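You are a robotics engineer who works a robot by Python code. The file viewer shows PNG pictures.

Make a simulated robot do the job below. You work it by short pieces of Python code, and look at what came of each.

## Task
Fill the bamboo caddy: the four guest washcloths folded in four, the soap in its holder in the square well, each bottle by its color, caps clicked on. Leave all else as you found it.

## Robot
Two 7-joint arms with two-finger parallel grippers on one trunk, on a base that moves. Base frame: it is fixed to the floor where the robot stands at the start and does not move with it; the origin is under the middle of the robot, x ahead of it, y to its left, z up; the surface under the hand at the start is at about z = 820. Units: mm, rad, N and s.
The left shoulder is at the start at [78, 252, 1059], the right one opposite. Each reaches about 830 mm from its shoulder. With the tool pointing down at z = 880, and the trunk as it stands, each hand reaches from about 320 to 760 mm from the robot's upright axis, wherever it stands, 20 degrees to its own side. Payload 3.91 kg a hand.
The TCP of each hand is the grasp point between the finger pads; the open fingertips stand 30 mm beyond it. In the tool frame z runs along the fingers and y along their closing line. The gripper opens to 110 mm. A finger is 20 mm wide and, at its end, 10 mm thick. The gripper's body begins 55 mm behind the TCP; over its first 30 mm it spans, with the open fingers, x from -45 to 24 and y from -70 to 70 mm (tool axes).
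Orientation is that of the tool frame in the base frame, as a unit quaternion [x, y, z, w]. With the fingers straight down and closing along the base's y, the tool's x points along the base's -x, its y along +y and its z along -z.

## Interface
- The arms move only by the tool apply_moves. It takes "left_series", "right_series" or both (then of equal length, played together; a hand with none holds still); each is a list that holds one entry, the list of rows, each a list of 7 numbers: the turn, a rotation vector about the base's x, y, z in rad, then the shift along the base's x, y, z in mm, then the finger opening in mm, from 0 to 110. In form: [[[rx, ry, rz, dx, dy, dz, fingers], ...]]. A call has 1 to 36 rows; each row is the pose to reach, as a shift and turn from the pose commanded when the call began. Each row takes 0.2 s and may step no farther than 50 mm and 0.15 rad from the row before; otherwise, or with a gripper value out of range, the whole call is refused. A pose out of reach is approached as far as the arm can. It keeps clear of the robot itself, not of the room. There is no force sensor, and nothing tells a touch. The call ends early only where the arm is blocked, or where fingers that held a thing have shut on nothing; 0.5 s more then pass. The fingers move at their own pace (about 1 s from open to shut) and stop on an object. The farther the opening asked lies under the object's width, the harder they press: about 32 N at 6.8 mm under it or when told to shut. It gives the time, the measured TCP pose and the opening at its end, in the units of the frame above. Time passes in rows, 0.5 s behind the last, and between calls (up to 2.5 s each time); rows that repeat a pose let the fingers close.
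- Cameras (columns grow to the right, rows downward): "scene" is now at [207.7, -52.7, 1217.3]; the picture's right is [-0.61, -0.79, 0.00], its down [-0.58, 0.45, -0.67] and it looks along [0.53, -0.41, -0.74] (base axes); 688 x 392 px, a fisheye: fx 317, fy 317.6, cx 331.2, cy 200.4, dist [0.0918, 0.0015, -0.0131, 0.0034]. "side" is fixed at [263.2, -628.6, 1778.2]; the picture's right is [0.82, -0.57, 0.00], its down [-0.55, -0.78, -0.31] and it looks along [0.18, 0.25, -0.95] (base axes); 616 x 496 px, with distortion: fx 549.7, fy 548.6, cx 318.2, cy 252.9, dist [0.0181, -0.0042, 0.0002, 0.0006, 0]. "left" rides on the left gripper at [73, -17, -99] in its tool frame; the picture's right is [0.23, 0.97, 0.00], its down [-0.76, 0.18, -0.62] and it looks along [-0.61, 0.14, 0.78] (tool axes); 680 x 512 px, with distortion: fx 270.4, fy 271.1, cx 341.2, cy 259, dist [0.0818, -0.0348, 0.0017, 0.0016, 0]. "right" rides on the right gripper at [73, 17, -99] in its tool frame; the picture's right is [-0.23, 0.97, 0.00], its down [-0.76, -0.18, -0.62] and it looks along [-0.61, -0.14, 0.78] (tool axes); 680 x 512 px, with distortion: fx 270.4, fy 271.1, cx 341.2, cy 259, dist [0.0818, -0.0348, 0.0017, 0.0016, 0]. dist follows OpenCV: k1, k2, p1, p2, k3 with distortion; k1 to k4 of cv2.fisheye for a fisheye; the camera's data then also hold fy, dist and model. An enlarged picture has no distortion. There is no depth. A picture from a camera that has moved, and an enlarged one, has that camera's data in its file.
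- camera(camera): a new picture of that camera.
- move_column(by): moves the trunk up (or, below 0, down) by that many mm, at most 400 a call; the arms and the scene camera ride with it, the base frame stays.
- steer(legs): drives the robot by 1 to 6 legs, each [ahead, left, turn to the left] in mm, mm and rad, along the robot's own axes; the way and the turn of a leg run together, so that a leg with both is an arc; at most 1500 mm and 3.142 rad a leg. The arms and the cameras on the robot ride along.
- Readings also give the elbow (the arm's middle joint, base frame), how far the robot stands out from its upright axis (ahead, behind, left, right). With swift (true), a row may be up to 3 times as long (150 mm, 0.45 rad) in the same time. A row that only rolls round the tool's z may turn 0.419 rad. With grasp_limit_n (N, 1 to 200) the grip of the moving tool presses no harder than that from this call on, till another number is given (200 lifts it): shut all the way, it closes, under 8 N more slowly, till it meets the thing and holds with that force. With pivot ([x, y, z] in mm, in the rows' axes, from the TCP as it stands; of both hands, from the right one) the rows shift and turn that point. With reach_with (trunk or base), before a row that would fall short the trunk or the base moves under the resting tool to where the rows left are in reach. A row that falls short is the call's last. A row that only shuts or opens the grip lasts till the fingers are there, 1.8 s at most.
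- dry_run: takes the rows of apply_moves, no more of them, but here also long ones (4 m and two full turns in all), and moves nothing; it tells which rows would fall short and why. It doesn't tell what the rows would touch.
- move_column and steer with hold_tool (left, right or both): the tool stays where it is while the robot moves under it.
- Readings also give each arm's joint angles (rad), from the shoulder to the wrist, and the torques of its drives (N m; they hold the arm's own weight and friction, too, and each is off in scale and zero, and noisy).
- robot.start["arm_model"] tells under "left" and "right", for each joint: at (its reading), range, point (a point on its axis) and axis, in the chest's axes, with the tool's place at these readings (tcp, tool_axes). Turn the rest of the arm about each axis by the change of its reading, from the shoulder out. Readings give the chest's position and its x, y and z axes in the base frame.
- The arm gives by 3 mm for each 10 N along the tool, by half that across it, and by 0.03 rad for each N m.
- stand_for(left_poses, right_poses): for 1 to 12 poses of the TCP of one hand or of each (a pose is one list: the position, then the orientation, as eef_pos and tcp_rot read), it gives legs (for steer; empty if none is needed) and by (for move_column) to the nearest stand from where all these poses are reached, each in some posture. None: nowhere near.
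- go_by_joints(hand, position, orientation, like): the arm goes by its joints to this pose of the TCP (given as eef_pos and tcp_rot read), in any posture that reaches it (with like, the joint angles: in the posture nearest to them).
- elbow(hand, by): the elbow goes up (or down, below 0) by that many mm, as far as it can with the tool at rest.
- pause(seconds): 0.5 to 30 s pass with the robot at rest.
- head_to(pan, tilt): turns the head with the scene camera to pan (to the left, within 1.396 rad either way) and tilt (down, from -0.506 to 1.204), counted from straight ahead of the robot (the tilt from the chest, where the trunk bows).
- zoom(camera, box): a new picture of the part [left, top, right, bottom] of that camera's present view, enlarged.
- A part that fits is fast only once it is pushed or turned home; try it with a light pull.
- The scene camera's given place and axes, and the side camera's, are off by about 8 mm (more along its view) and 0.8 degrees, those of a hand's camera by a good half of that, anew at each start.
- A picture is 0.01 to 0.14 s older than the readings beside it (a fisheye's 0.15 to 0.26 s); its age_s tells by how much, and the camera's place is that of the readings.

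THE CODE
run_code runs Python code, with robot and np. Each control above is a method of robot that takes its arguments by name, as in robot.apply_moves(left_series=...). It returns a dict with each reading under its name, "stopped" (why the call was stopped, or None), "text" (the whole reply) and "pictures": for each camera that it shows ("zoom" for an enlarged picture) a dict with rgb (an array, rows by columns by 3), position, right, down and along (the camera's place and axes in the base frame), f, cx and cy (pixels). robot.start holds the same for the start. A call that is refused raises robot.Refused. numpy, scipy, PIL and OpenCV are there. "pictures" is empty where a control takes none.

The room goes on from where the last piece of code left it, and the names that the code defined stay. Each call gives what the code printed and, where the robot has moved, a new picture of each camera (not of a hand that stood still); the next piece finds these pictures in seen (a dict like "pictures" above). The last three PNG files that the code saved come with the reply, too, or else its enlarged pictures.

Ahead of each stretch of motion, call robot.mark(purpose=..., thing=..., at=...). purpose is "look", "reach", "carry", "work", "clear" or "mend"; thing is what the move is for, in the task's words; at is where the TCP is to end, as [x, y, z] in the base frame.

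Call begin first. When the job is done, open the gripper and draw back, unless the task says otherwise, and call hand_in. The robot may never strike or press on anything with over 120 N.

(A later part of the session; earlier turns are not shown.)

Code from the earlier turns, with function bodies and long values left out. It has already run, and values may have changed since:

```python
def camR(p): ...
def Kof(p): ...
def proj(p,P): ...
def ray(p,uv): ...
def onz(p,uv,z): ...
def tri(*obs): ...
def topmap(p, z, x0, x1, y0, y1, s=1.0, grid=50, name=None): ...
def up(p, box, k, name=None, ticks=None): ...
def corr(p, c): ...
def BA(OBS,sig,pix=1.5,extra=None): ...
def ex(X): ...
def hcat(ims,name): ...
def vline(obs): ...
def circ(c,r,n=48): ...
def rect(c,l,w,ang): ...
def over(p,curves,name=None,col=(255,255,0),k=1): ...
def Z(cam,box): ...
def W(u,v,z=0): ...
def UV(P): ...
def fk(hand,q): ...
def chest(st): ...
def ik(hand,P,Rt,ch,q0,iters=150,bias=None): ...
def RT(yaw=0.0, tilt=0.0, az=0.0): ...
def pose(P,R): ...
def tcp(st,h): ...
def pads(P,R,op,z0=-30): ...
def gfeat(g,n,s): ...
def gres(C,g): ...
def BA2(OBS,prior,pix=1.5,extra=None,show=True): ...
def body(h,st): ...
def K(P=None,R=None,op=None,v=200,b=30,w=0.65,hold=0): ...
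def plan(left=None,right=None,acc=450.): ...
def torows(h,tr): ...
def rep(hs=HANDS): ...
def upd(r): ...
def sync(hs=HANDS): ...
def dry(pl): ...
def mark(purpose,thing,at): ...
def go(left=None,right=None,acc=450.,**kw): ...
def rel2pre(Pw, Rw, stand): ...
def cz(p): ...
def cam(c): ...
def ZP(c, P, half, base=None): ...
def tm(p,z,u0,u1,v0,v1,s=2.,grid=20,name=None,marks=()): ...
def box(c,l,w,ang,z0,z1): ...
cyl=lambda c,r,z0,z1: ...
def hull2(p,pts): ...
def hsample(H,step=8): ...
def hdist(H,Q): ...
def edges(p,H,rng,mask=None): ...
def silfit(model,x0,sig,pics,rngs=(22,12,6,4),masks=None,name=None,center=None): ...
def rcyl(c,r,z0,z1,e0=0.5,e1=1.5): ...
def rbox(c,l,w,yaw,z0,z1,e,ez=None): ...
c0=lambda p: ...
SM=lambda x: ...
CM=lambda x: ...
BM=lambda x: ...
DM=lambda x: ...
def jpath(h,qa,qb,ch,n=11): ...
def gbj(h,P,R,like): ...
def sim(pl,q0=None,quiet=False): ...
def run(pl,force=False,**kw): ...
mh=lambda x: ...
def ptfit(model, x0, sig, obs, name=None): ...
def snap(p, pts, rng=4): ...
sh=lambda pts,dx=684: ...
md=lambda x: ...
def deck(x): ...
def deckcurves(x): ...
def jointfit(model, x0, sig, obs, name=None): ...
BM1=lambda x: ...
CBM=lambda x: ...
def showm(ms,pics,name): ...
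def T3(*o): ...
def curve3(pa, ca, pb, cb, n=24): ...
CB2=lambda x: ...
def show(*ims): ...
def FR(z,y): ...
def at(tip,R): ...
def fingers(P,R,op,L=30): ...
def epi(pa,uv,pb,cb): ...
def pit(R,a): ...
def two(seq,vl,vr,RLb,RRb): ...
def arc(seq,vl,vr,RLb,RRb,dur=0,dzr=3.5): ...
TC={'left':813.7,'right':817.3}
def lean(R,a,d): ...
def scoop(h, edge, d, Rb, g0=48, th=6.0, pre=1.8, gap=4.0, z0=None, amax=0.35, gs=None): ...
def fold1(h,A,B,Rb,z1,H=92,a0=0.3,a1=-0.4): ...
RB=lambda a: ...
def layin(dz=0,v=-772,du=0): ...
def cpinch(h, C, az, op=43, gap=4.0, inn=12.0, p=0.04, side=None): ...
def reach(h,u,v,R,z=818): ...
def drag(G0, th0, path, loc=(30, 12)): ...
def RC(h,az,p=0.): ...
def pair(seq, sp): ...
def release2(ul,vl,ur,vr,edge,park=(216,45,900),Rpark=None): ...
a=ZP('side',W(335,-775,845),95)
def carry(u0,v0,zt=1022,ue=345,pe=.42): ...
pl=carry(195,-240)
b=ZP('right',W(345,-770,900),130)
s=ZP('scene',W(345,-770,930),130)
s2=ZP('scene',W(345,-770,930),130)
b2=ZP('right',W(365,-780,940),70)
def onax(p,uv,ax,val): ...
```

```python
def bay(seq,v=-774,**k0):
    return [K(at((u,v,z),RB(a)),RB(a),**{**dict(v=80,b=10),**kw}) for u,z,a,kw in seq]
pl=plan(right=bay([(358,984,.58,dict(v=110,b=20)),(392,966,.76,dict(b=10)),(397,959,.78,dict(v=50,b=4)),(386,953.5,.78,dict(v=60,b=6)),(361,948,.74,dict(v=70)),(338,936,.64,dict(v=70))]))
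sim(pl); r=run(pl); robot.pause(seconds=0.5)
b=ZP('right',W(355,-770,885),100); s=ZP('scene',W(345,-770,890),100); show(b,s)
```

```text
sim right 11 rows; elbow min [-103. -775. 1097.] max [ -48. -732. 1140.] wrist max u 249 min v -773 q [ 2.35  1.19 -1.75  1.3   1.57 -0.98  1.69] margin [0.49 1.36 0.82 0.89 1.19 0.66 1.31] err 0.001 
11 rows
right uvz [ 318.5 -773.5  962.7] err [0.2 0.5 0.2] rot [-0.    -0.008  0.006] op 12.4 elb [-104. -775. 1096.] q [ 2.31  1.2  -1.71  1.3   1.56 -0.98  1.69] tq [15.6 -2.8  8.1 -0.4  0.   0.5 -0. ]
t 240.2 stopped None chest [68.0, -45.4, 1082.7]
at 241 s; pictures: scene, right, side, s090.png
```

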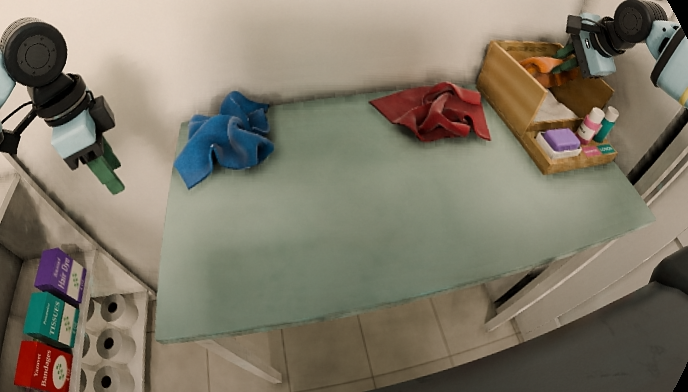

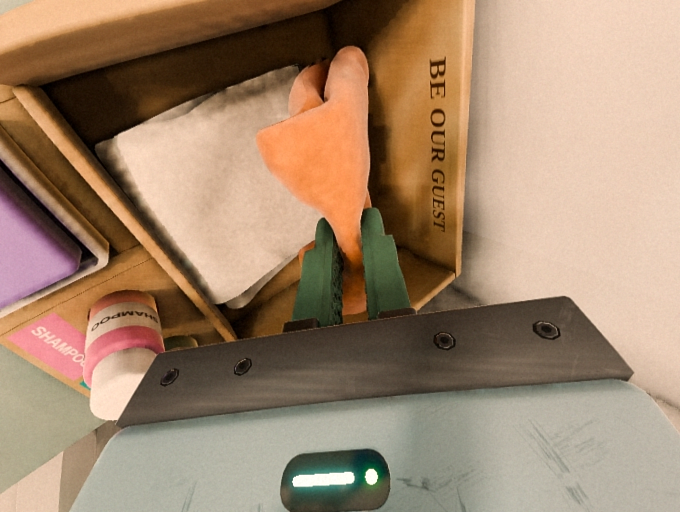

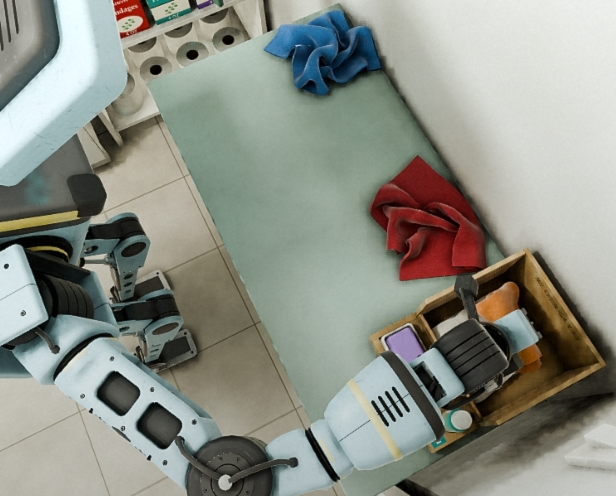

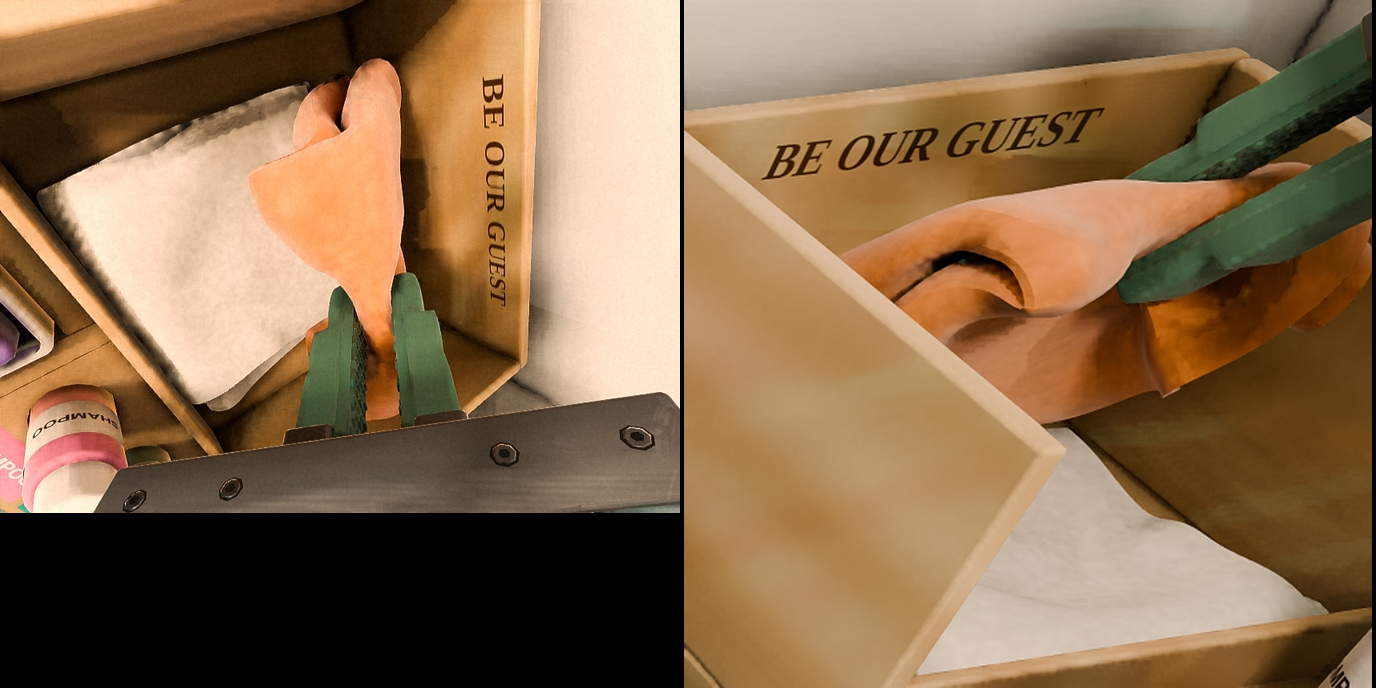

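```python
r=go(right=bay([(319,914,.48,dict(v=70)),(307,889,.28,dict(v=70)),(303,872,.15,dict(v=50))]))
mark('clear','orange washcloth',at((292,-760,975),RB(.15)))
r=go(right=[K(at((302,-774,874),RB(.15)),RB(.15),42,v=6,b=2),K(at((297,-774,920),RB(.15)),RB(.15),v=100,b=20),K(at((290,-755,985),RB(.15)),RB(.15),v=160)])
b=ZP('right',W(335,-770,865),110); s=ZP('scene',W(335,-770,870),100); show(b,s)
```

```text
7 rows
right uvz [ 299.  -773.4  904.5] err [ 0.9  0.6 -0.1] rot [ 0.003 -0.005  0.001] op 12.2 elb [ -36. -731. 1097.] q [ 2.28  0.95 -1.81  0.92  1.72 -1.39  1.52] tq [17.4 -1.7  5.9 -0.3 -0.1  0.1 -0. ]
t 242.6 stopped None chest [68.6, -45.4, 1080.6]
8 rows
right uvz [ 285.1 -754.6 1018. ] err [0.  0.4 0.4] rot [-0.001 -0.007  0.01 ] op 42.4 elb [ -46. -730. 1142.] q [ 2.49  0.95 -1.78  0.97  1.69 -1.61  1.58] tq [17.3 -5.1  6.2 -0.8  0.   0.1 -0. ]
t 244.8 stopped None chest [68.6, -45.4, 1080.3]
at 245 s; pictures: scene, right, side, s091.png
```

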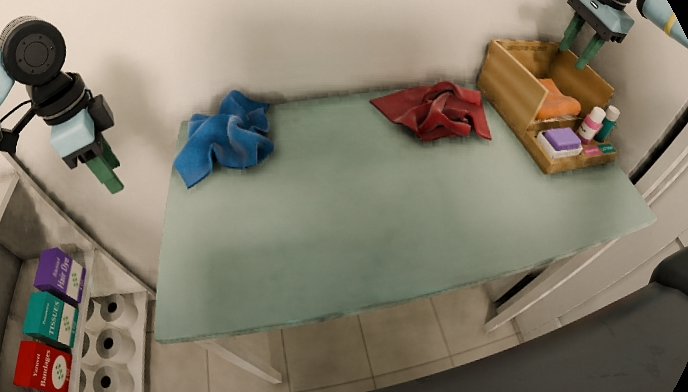

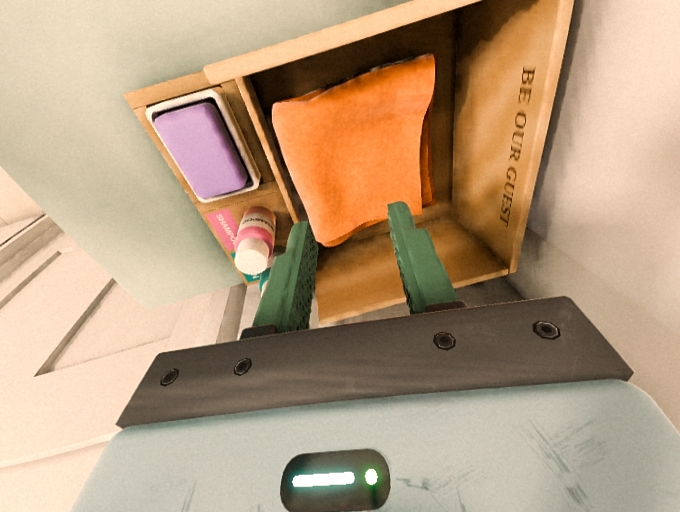

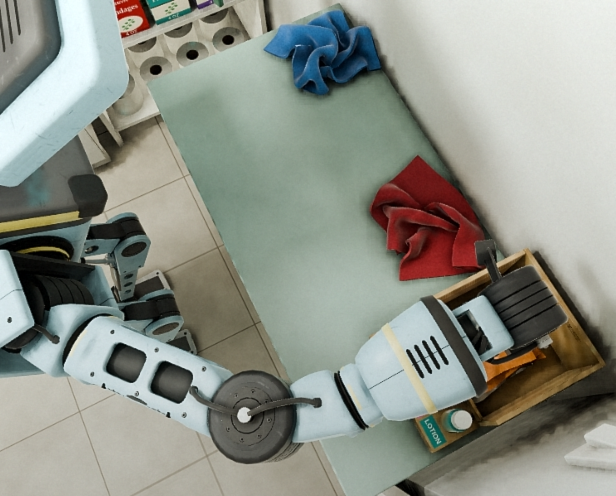

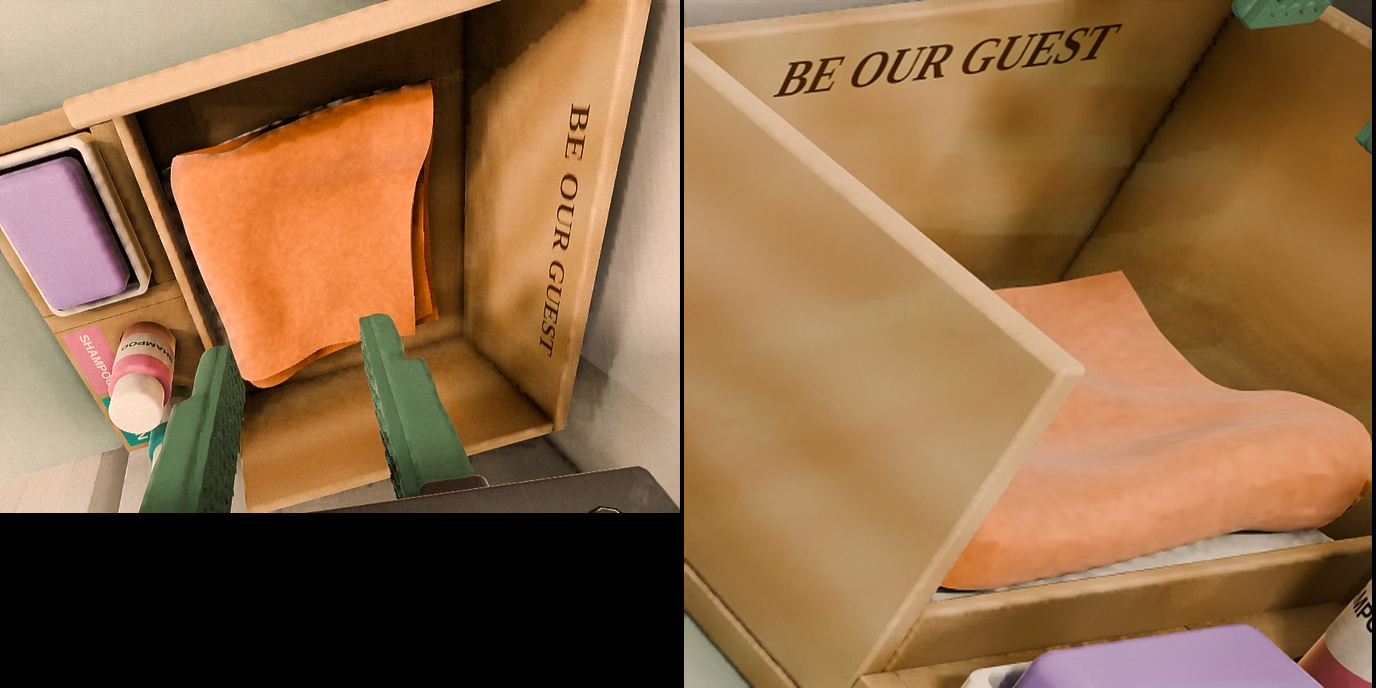

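```python
print('BR',T3((b,(415,335)),(s,(437,272))))
for q,v in (((600,392),-845),((290,525),-715),((450,490),-780)): print(q,onax(s,q,1,v),onax(s,q,0,285))
a=ZP('side',W(345,-530,830),165); s=ZP('scene',W(345,-530,830),150); show(a,s)
show(tm(a,822,220,460,-680,-380,s=2.2,grid=20),tm(s,822,220,460,-680,-380,s=2.2,grid=20))
```

```text
BR (array([ 370.7, -833.7,  874.5]), [1.6, 1.6])
(600, 392) [ 304.4 -845.   871.5] [ 285.  -816.   887.6]
(290, 525) [ 267.2 -715.   869.5] [ 285.  -738.   853.2]
(450, 490) [ 278.9 -780.   863.7] [ 285.  -788.7  858.1]
at 245 s; pictures: s092.png, s093.png
```

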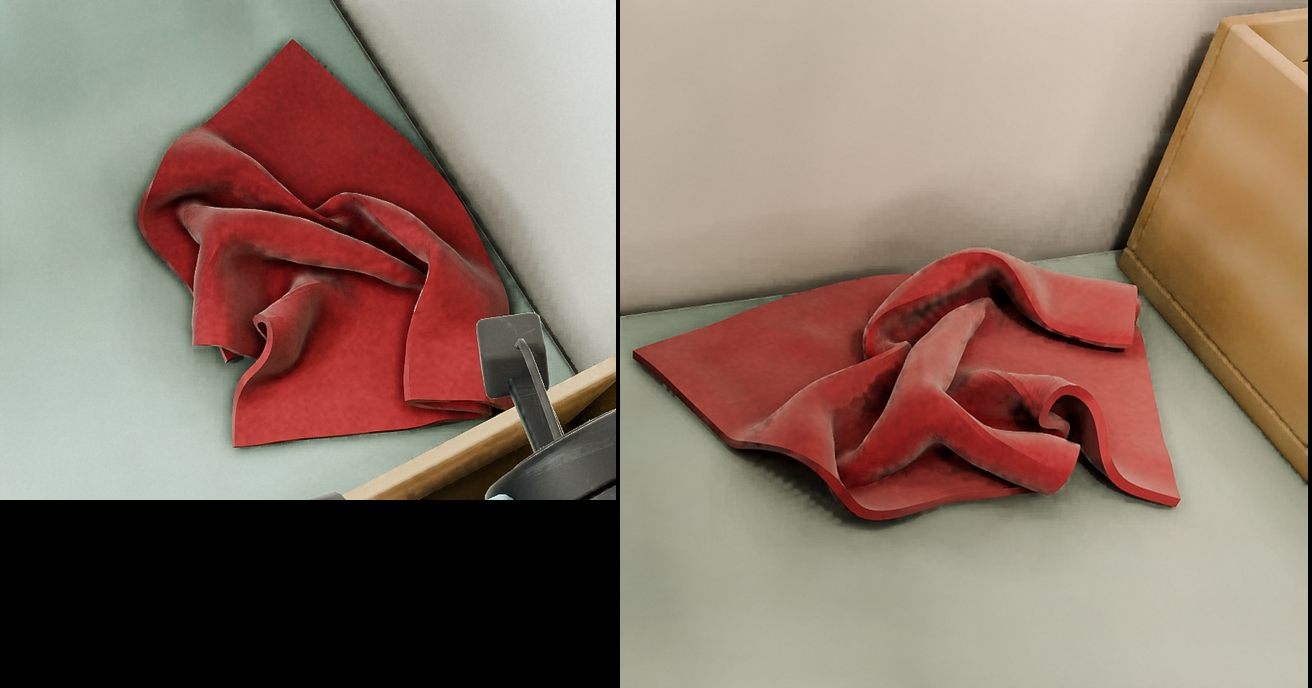

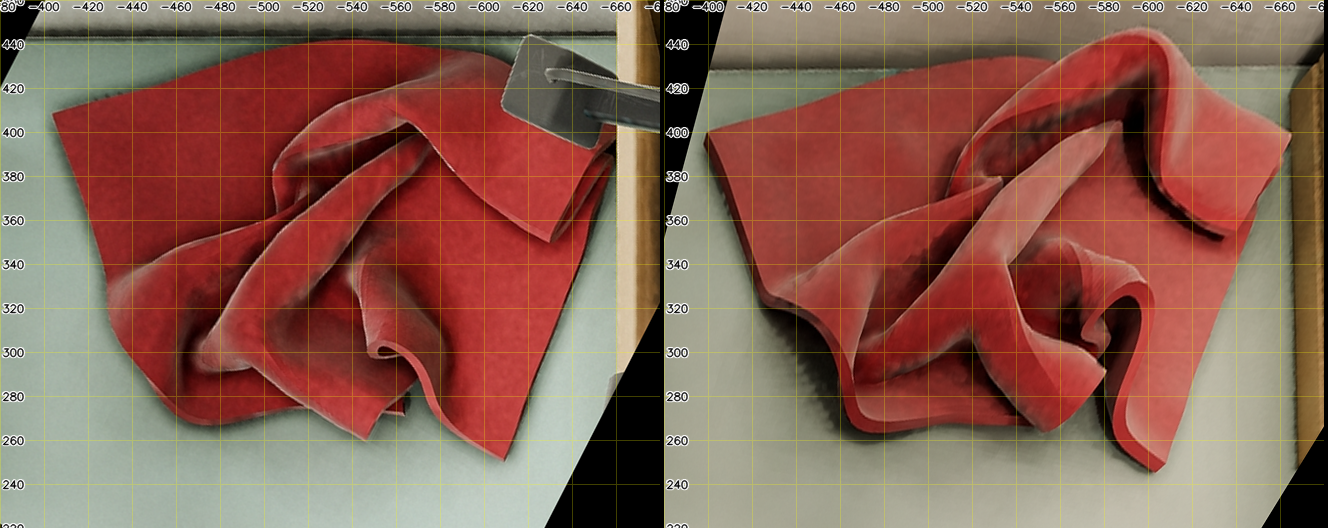

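```python
a=ZP('side',W(320,-95,830),135); s=ZP('scene',W(320,-95,830),135)
show(tm(a,819,220,460,-220,20,s=2.7,grid=20),tm(s,819,220,460,-220,20,s=2.7,grid=20))
a=ZP('side',W(280,-45,825),55); s=ZP('scene',W(280,-45,825),55); l=ZP('left',W(275,-40,820),50)
show(a,s); show(l,tm(l,816,230,330,-90,10,s=5,grid=10))
```

```text
at 245 s; pictures: s094.png, s095.png, s096.png
```

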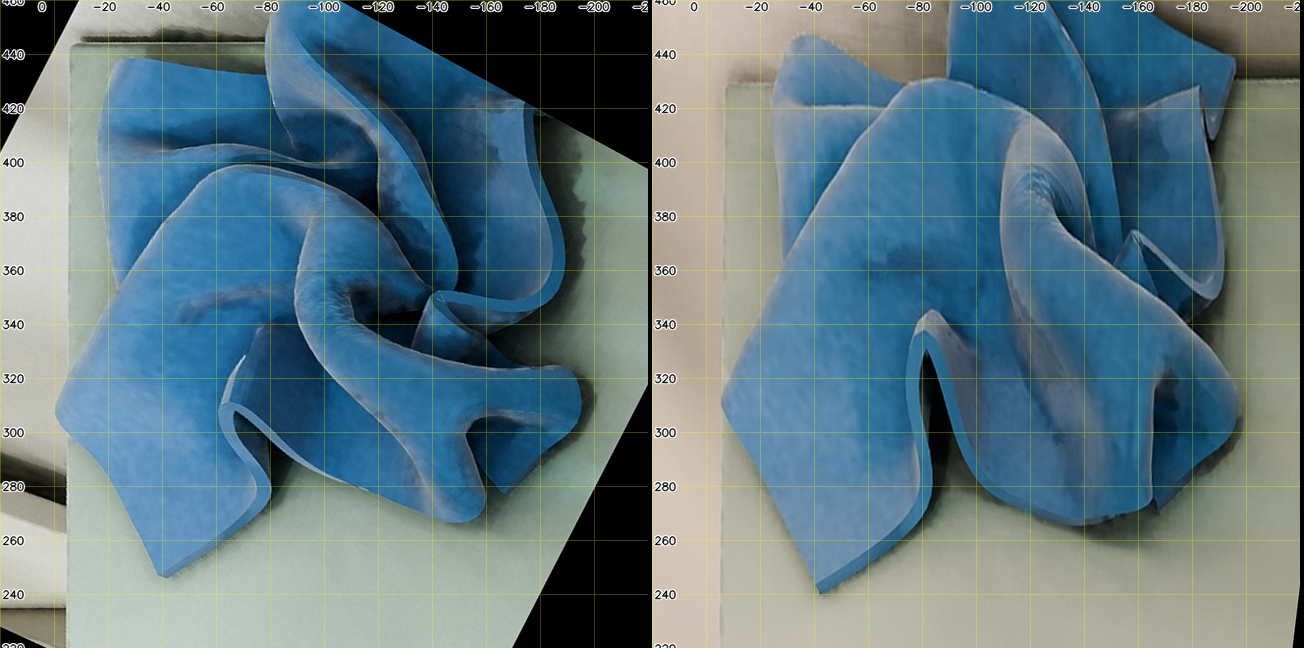

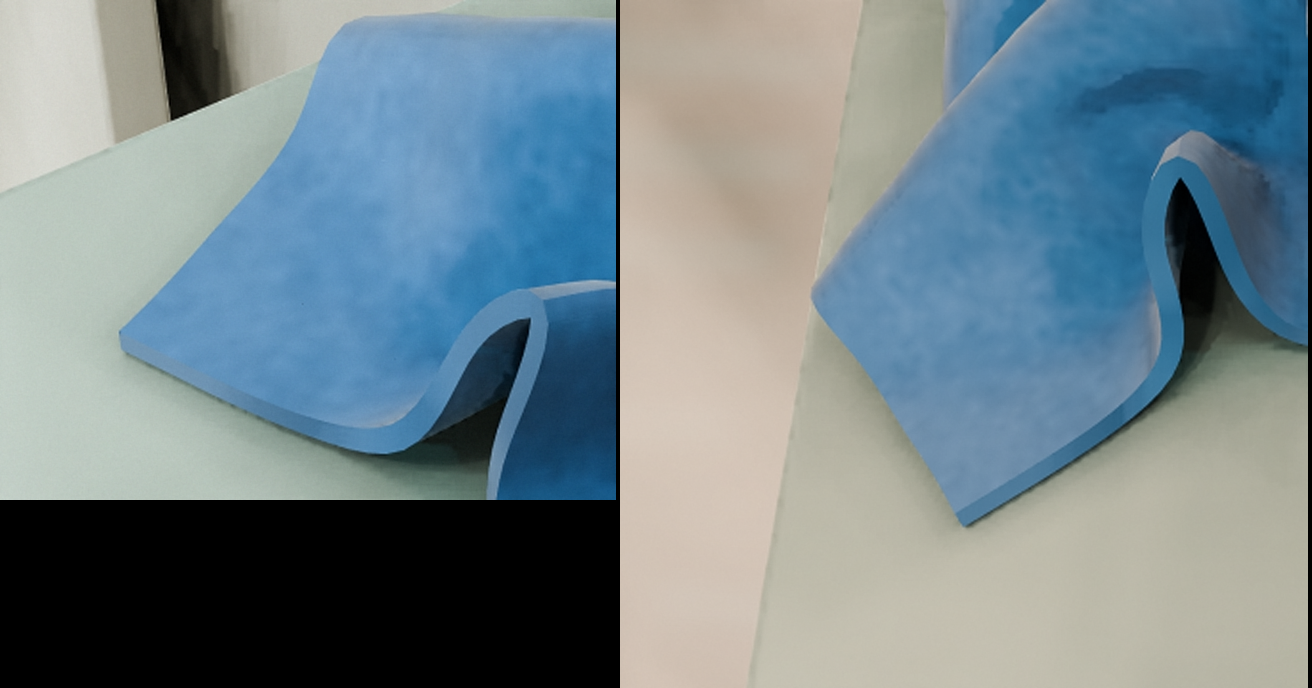

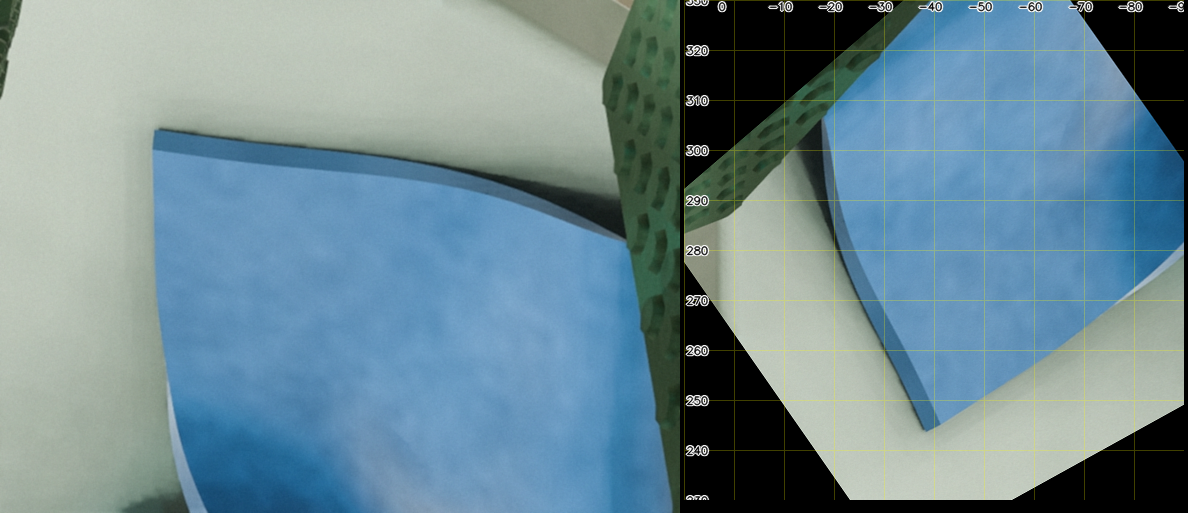

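```python
def merge(*pls):
    out={}
    for p_ in pls: out.update({h:list(v) for h,v in p_.items()})
    n=max(len(v) for v in out.values())
    return {h:v+[v[-1]]*(n-len(v)) for h,v in out.items()}
cL,RL=cpinch('left',(244.5,-39.5),0.52,inn=12.5); PL=at((cL[0],cL[1],TC['left']+1),RL)
pL=plan(left=[K(at((cL[0]-3,cL[1]+5,862),RL),RL,43,v=150,b=25),K(PL,RL,43,v=80)]); pL['left']+=[(PL,RL,0.)]*7
pR=plan(right=[K(at((265,-600,985),RT(-.6)),RT(-.6),43,b=60,w=.72),K(at((225,-400,935),RT(.75)),RT(.75),w=.72)])
pl=merge(pL,pR); print(len(pL['left']),len(pR['right']))
mark('reach','blue washcloth',PL)
sim(pl); r=run(pl)
a=ZP('left',W(cL[0],cL[1],826),30); d=ZP('side',W(325,-775,870),125); show(a,d)
```

```text
15 19
sim left 19 rows; elbow min [  -6.  174. 1085.] max [  47.  247. 1119.] wrist max u 258 min v -46 q [ 2.2   0.54 -1.78  1.46  1.61 -1.4  -0.14] margin [0.63 0.95 0.79 0.85 1.15 0.45 2.66] err 0.001 
sim right 19 rows; elbow min [ -45. -729. 1138.] max [  32. -640. 1150.] wrist max u 262 min v -750 q [ 2.37  0.6  -1.66  1.59  1.77 -1.62  0.24] margin [0.47 1.   0.79 0.92 1.08 0.29 1.44] err 0.001 
19 rows
left uvz [266.9 -42.8 853.2] err [ 2.2 -0.5  5.5] rot [-0.006 -0.007  0.004] op 4.6 elb [  47.  174. 1086.] q [ 2.2   0.55 -1.77  1.46  1.61 -1.41 -0.14] tq [13.  -0.8  4.6  0.8  0.5 -0.2 -0.1]
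right uvz [ 224.9 -399.5  968.4] err [-0.1  0.5  0.4] rot [0.003 0.003 0.011] op 42.4 elb [  32. -640. 1138.] q [ 2.37  0.6  -1.66  1.58  1.78 -1.61  0.22] tq [19.6 -0.7  7.8 -1.2  0.  -0.  -0. ]
t 249.0 stopped None chest [68.1, -45.5, 1080.0]
at 249 s; pictures: scene, right, left, side, s097.png
```

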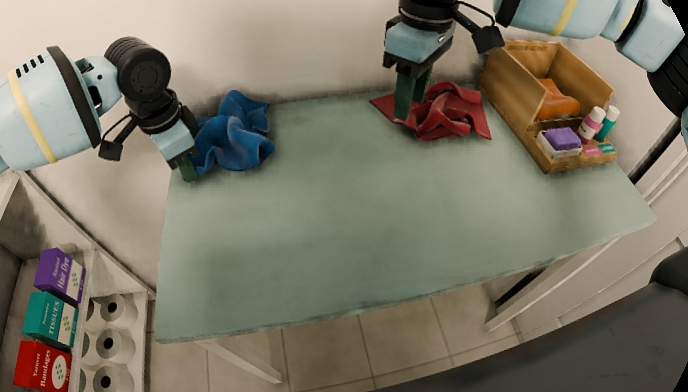

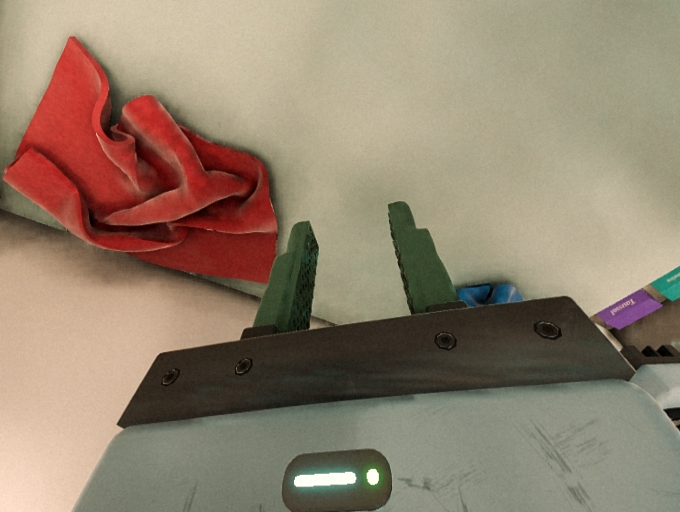

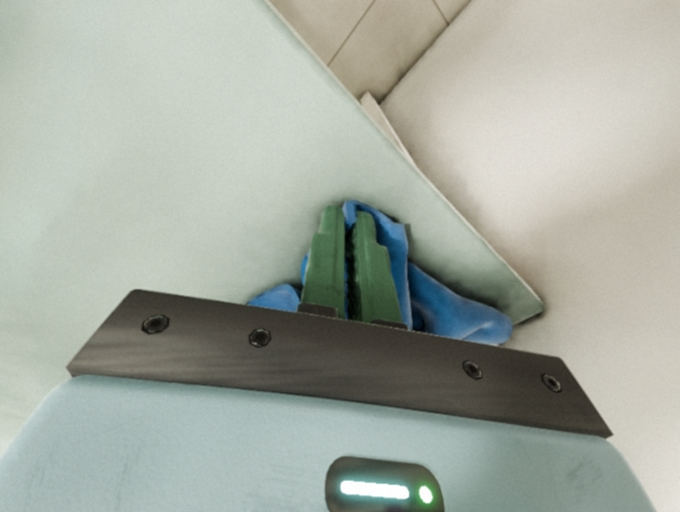

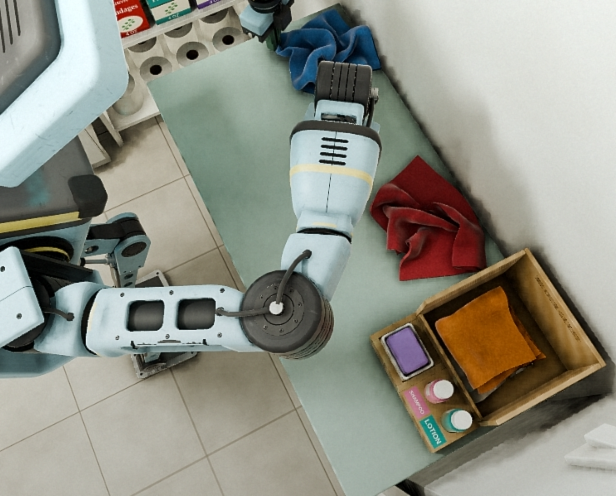

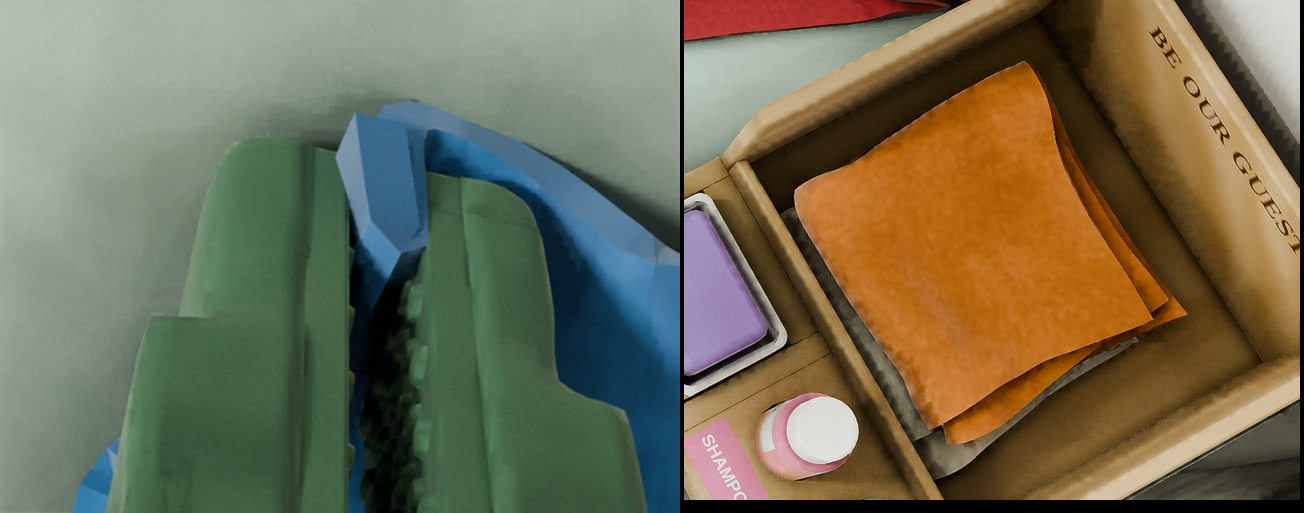

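```python
R2=lean(RC('left',0.2,0.15),0.2,(0,1)); P2=at((198,12,932),R2)
mark('work','blue washcloth',P2)
pl=plan(left=[K(at((cL[0]-8,cL[1]+6,862),RL),RL,v=110,b=30),K(P2,R2,v=140)]); sim(pl); r=run(pl)
robot.pause(seconds=0.5)
a=ZP('side',W(310,-110,840),160); s=ZP('scene',W(310,-110,850),160); show(a,s)
show(tm(s,818,160,460,-280,20,s=2.3,grid=20),tm(a,818,160,460,-280,20,s=2.3,grid=20))
```

```text
sim left 8 rows; elbow min [   3.  176. 1089.] max [  45.  224. 1153.] wrist max u 256 min v -44 q [ 2.46  0.72 -1.77  1.86  1.58 -1.67 -0.28] margin [0.51 0.95 0.8  0.65 1.22 0.34 2.72] err 0.0 
8 rows
left uvz [192.5   4.9 963.7] err [-0.6  0.3 -0.1] rot [0.005 0.001 0.003] op 4.3 elb [   5.  225. 1152.] q [ 2.45  0.72 -1.76  1.87  1.58 -1.68 -0.27] tq [15.8 -2.2  7.5 -1.5 -0.3 -0.2 -0.1]
t 251.0 stopped None chest [68.4, -45.4, 1081.1]
at 252 s; pictures: scene, left, side, s098.png, s099.png
```

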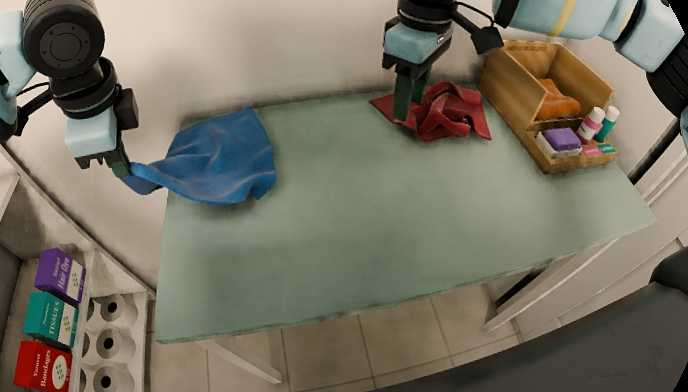

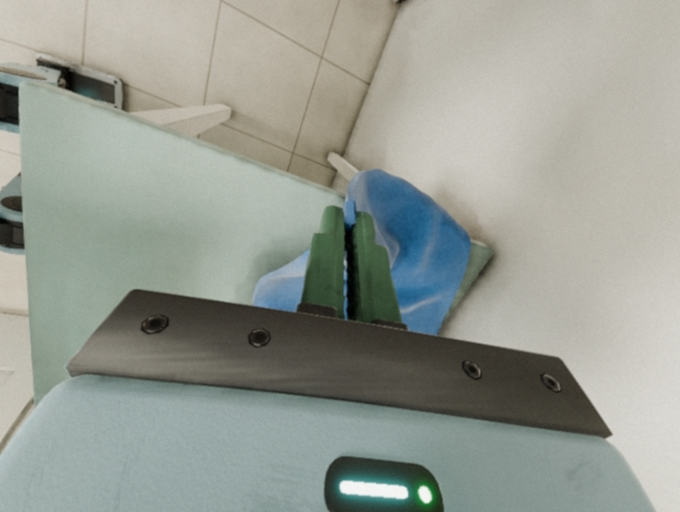

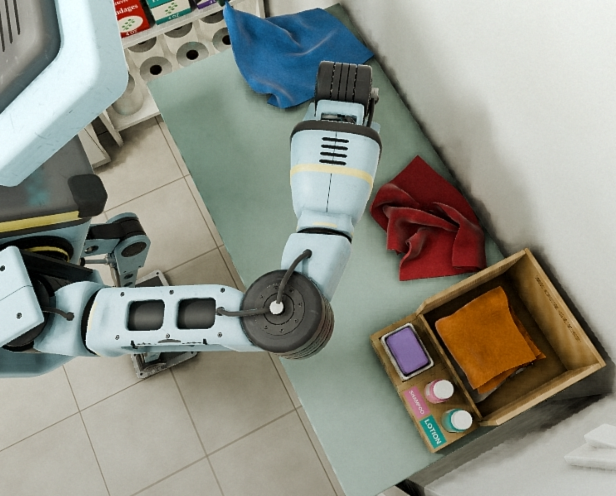

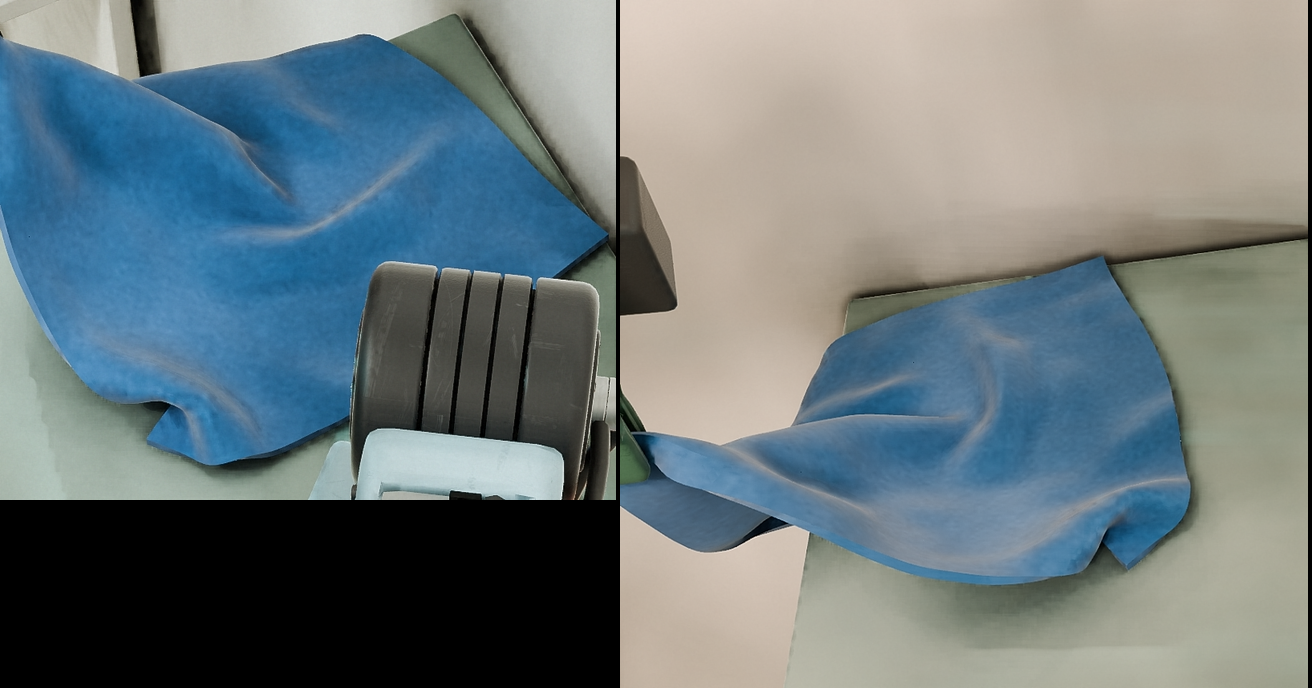

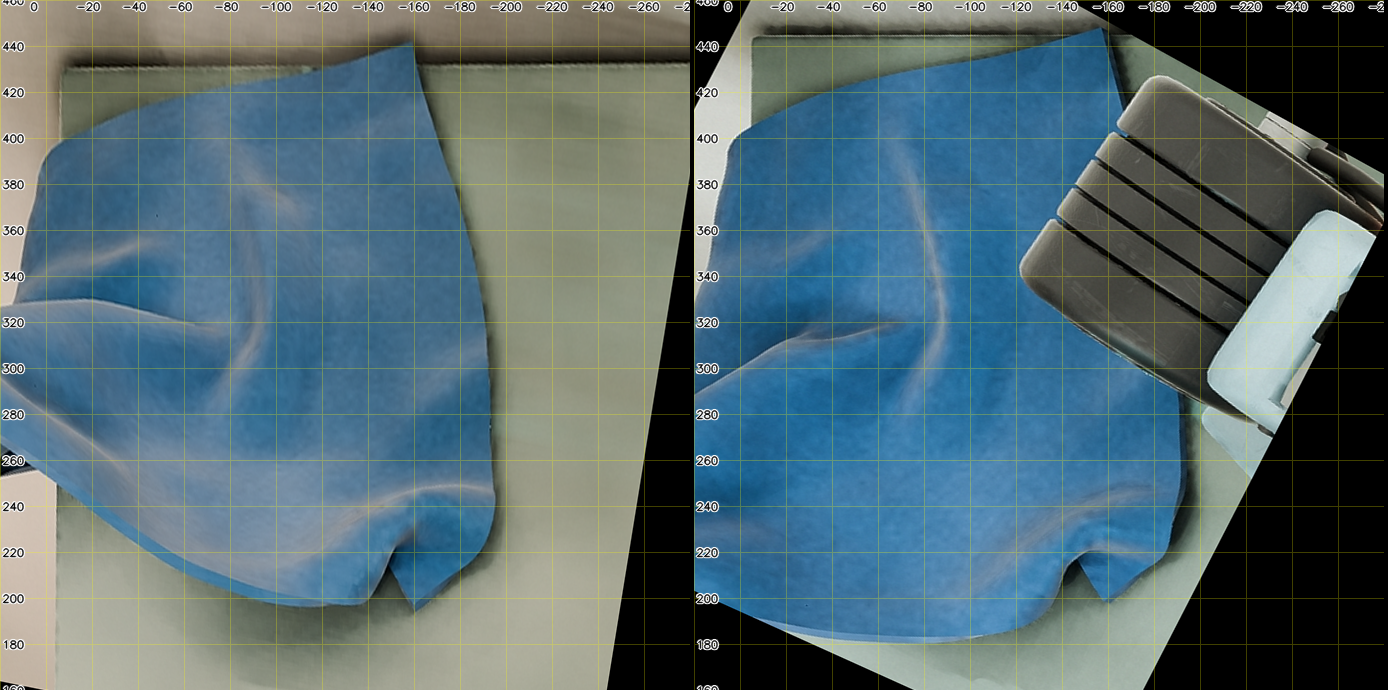

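```python
R2=lean(RC('left',0.05,0.15),0.25,(0,1)); P2=at((188,58,935),R2)
mark('work','blue washcloth',P2)
pl=plan(left=[K(P2,R2,v=100)]); sim(pl); r=run(pl)
robot.pause(seconds=0.5)
a=ZP('side',W(280,-100,840),160); s=ZP('scene',W(280,-100,850),160); show(a,s)
show(tm(s,818,130,460,-280,20,s=2.1,grid=20),tm(a,818,130,460,-280,20,s=2.1,grid=20))
```

```text
sim left 4 rows; elbow min [ -21.  230. 1149.] max [  -0.  255. 1151.] wrist max u 163 min v -31 q [ 2.48  0.84 -1.78  1.93  1.55 -1.69 -0.49] margin [0.49 1.14 0.79 0.59 1.29 0.31 2.51] err 0.0 
4 rows
left uvz [183.   49.7 966.6] err [-0.  0.  0.] rot [-0.005  0.     0.004] op 4.6 elb [ -23.  255. 1151.] q [ 2.49  0.84 -1.79  1.92  1.56 -1.68 -0.49] tq [14.8 -2.4  7.9 -1.  -0.4 -0.2 -0.1]
t 253.4 stopped None chest [68.8, -45.1, 1079.8]
at 254 s; pictures: scene, left, side, s100.png, s101.png
```

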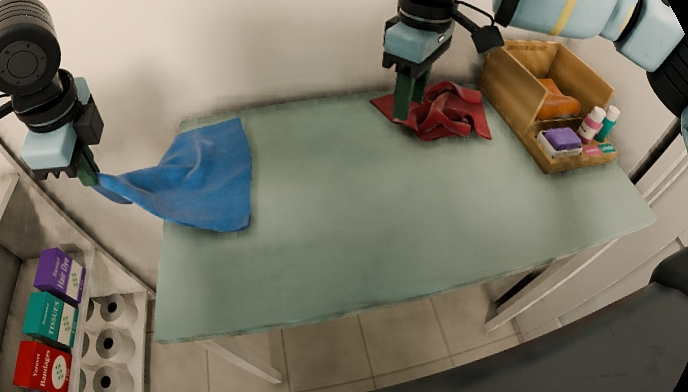

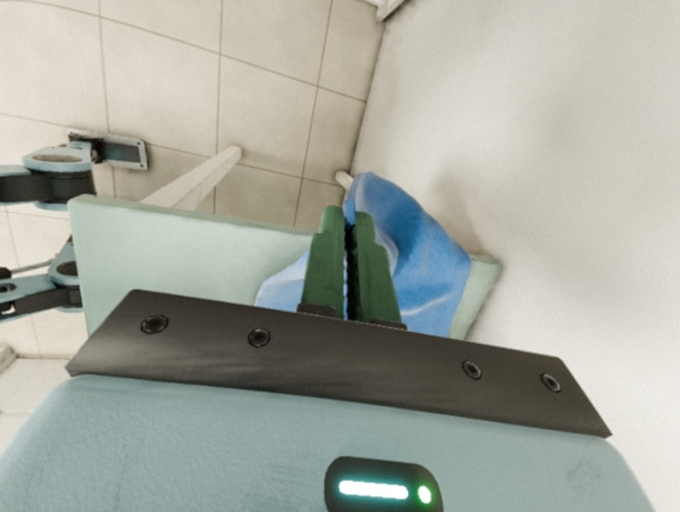

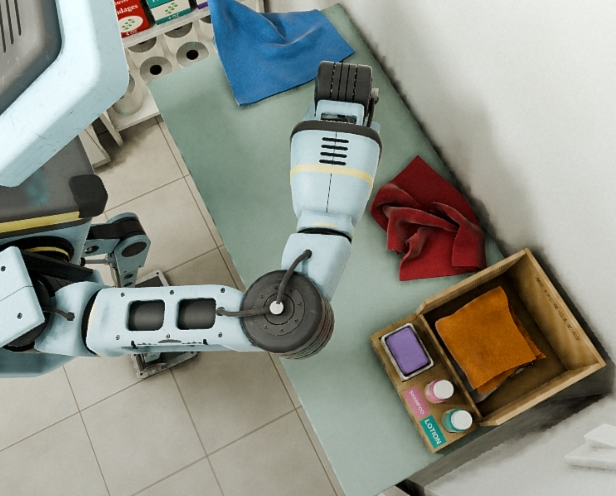

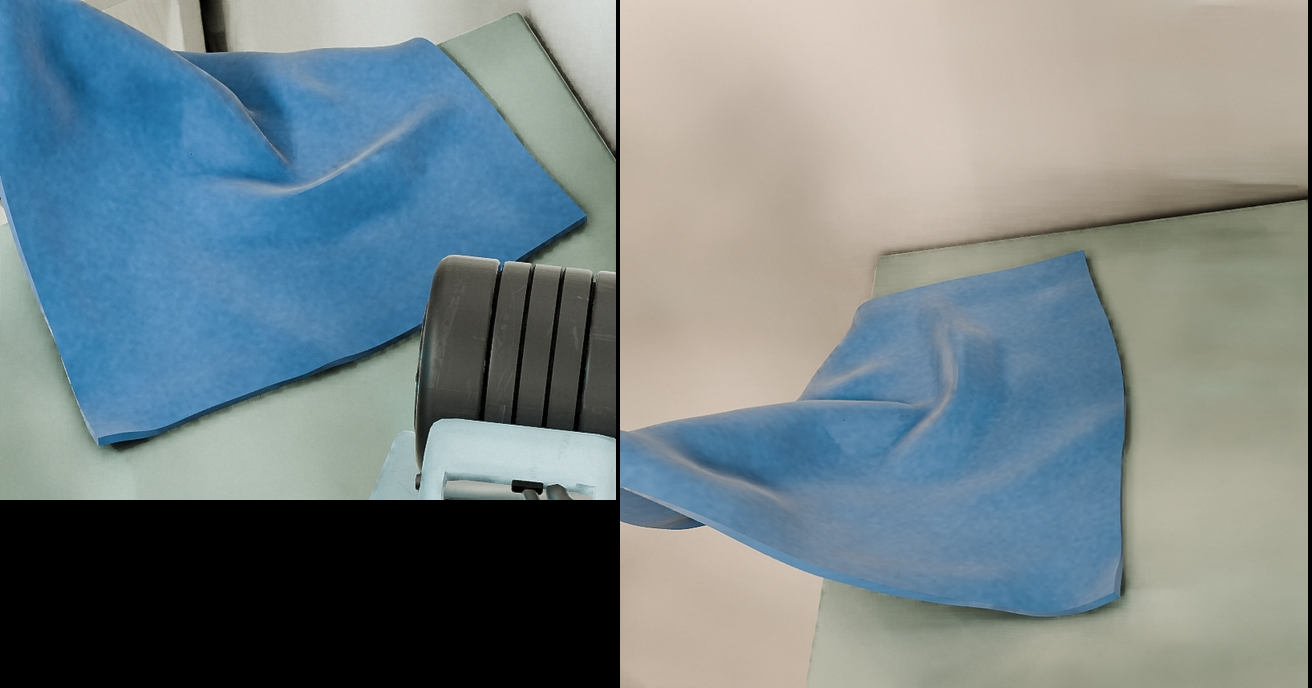

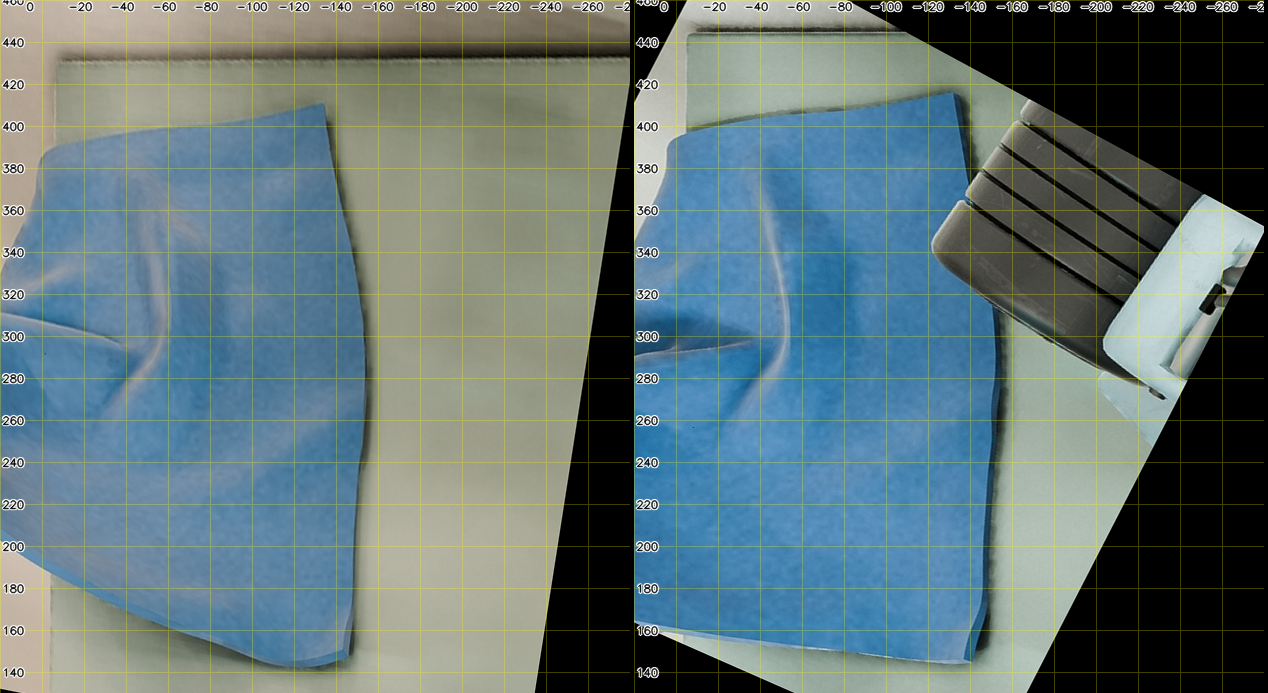

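```python
cR,RR=cpinch('right',(144,-141),-0.05); print(cR)
mark('reach','blue washcloth',at((cR[0],cR[1],TC['right']+1),RR))
pl=plan(right=[K(at((cR[0]+4,cR[1]-35,885),RT(1.4)),RT(1.4),43,b=45,w=.72),K(at((cR[0],cR[1],848),RR),RR)])
sim(pl); r=run(pl)
pr=ZP('right',W(cR[0],cR[1],818),45)
show(over(pr,fingers(at((cR[0],cR[1],TC['right']+1),RR),RR,43,L=8)),tm(pr,TC['right']+2,110,210,-180,-80,s=5,grid=10))
```

```text
[ 162.078 -129.89 ]
sim right 10 rows; elbow min [  34. -635. 1098.] max [  79. -427. 1138.] wrist max u 222 min v -391 q [ 2.22 -0.06 -1.69  1.37  1.65 -1.47 -0.1 ] margin [0.6  0.34 0.88 0.91 1.09 0.4  2.77] err 0.001 
10 rows
right uvz [ 161.3 -129.   880.9] err [ 0.5  0.8 -0.1] rot [-0.003  0.005  0.007] op 42.4 elb [  77. -426. 1099.] q [ 2.22 -0.06 -1.69  1.36  1.66 -1.47 -0.11] tq [19.6  1.1  7.4 -0.5 -0.1 -0.1  0. ]
t 256.9 stopped None chest [68.9, -45.1, 1080.3]
at 257 s; pictures: scene, right, side, s102.png
```

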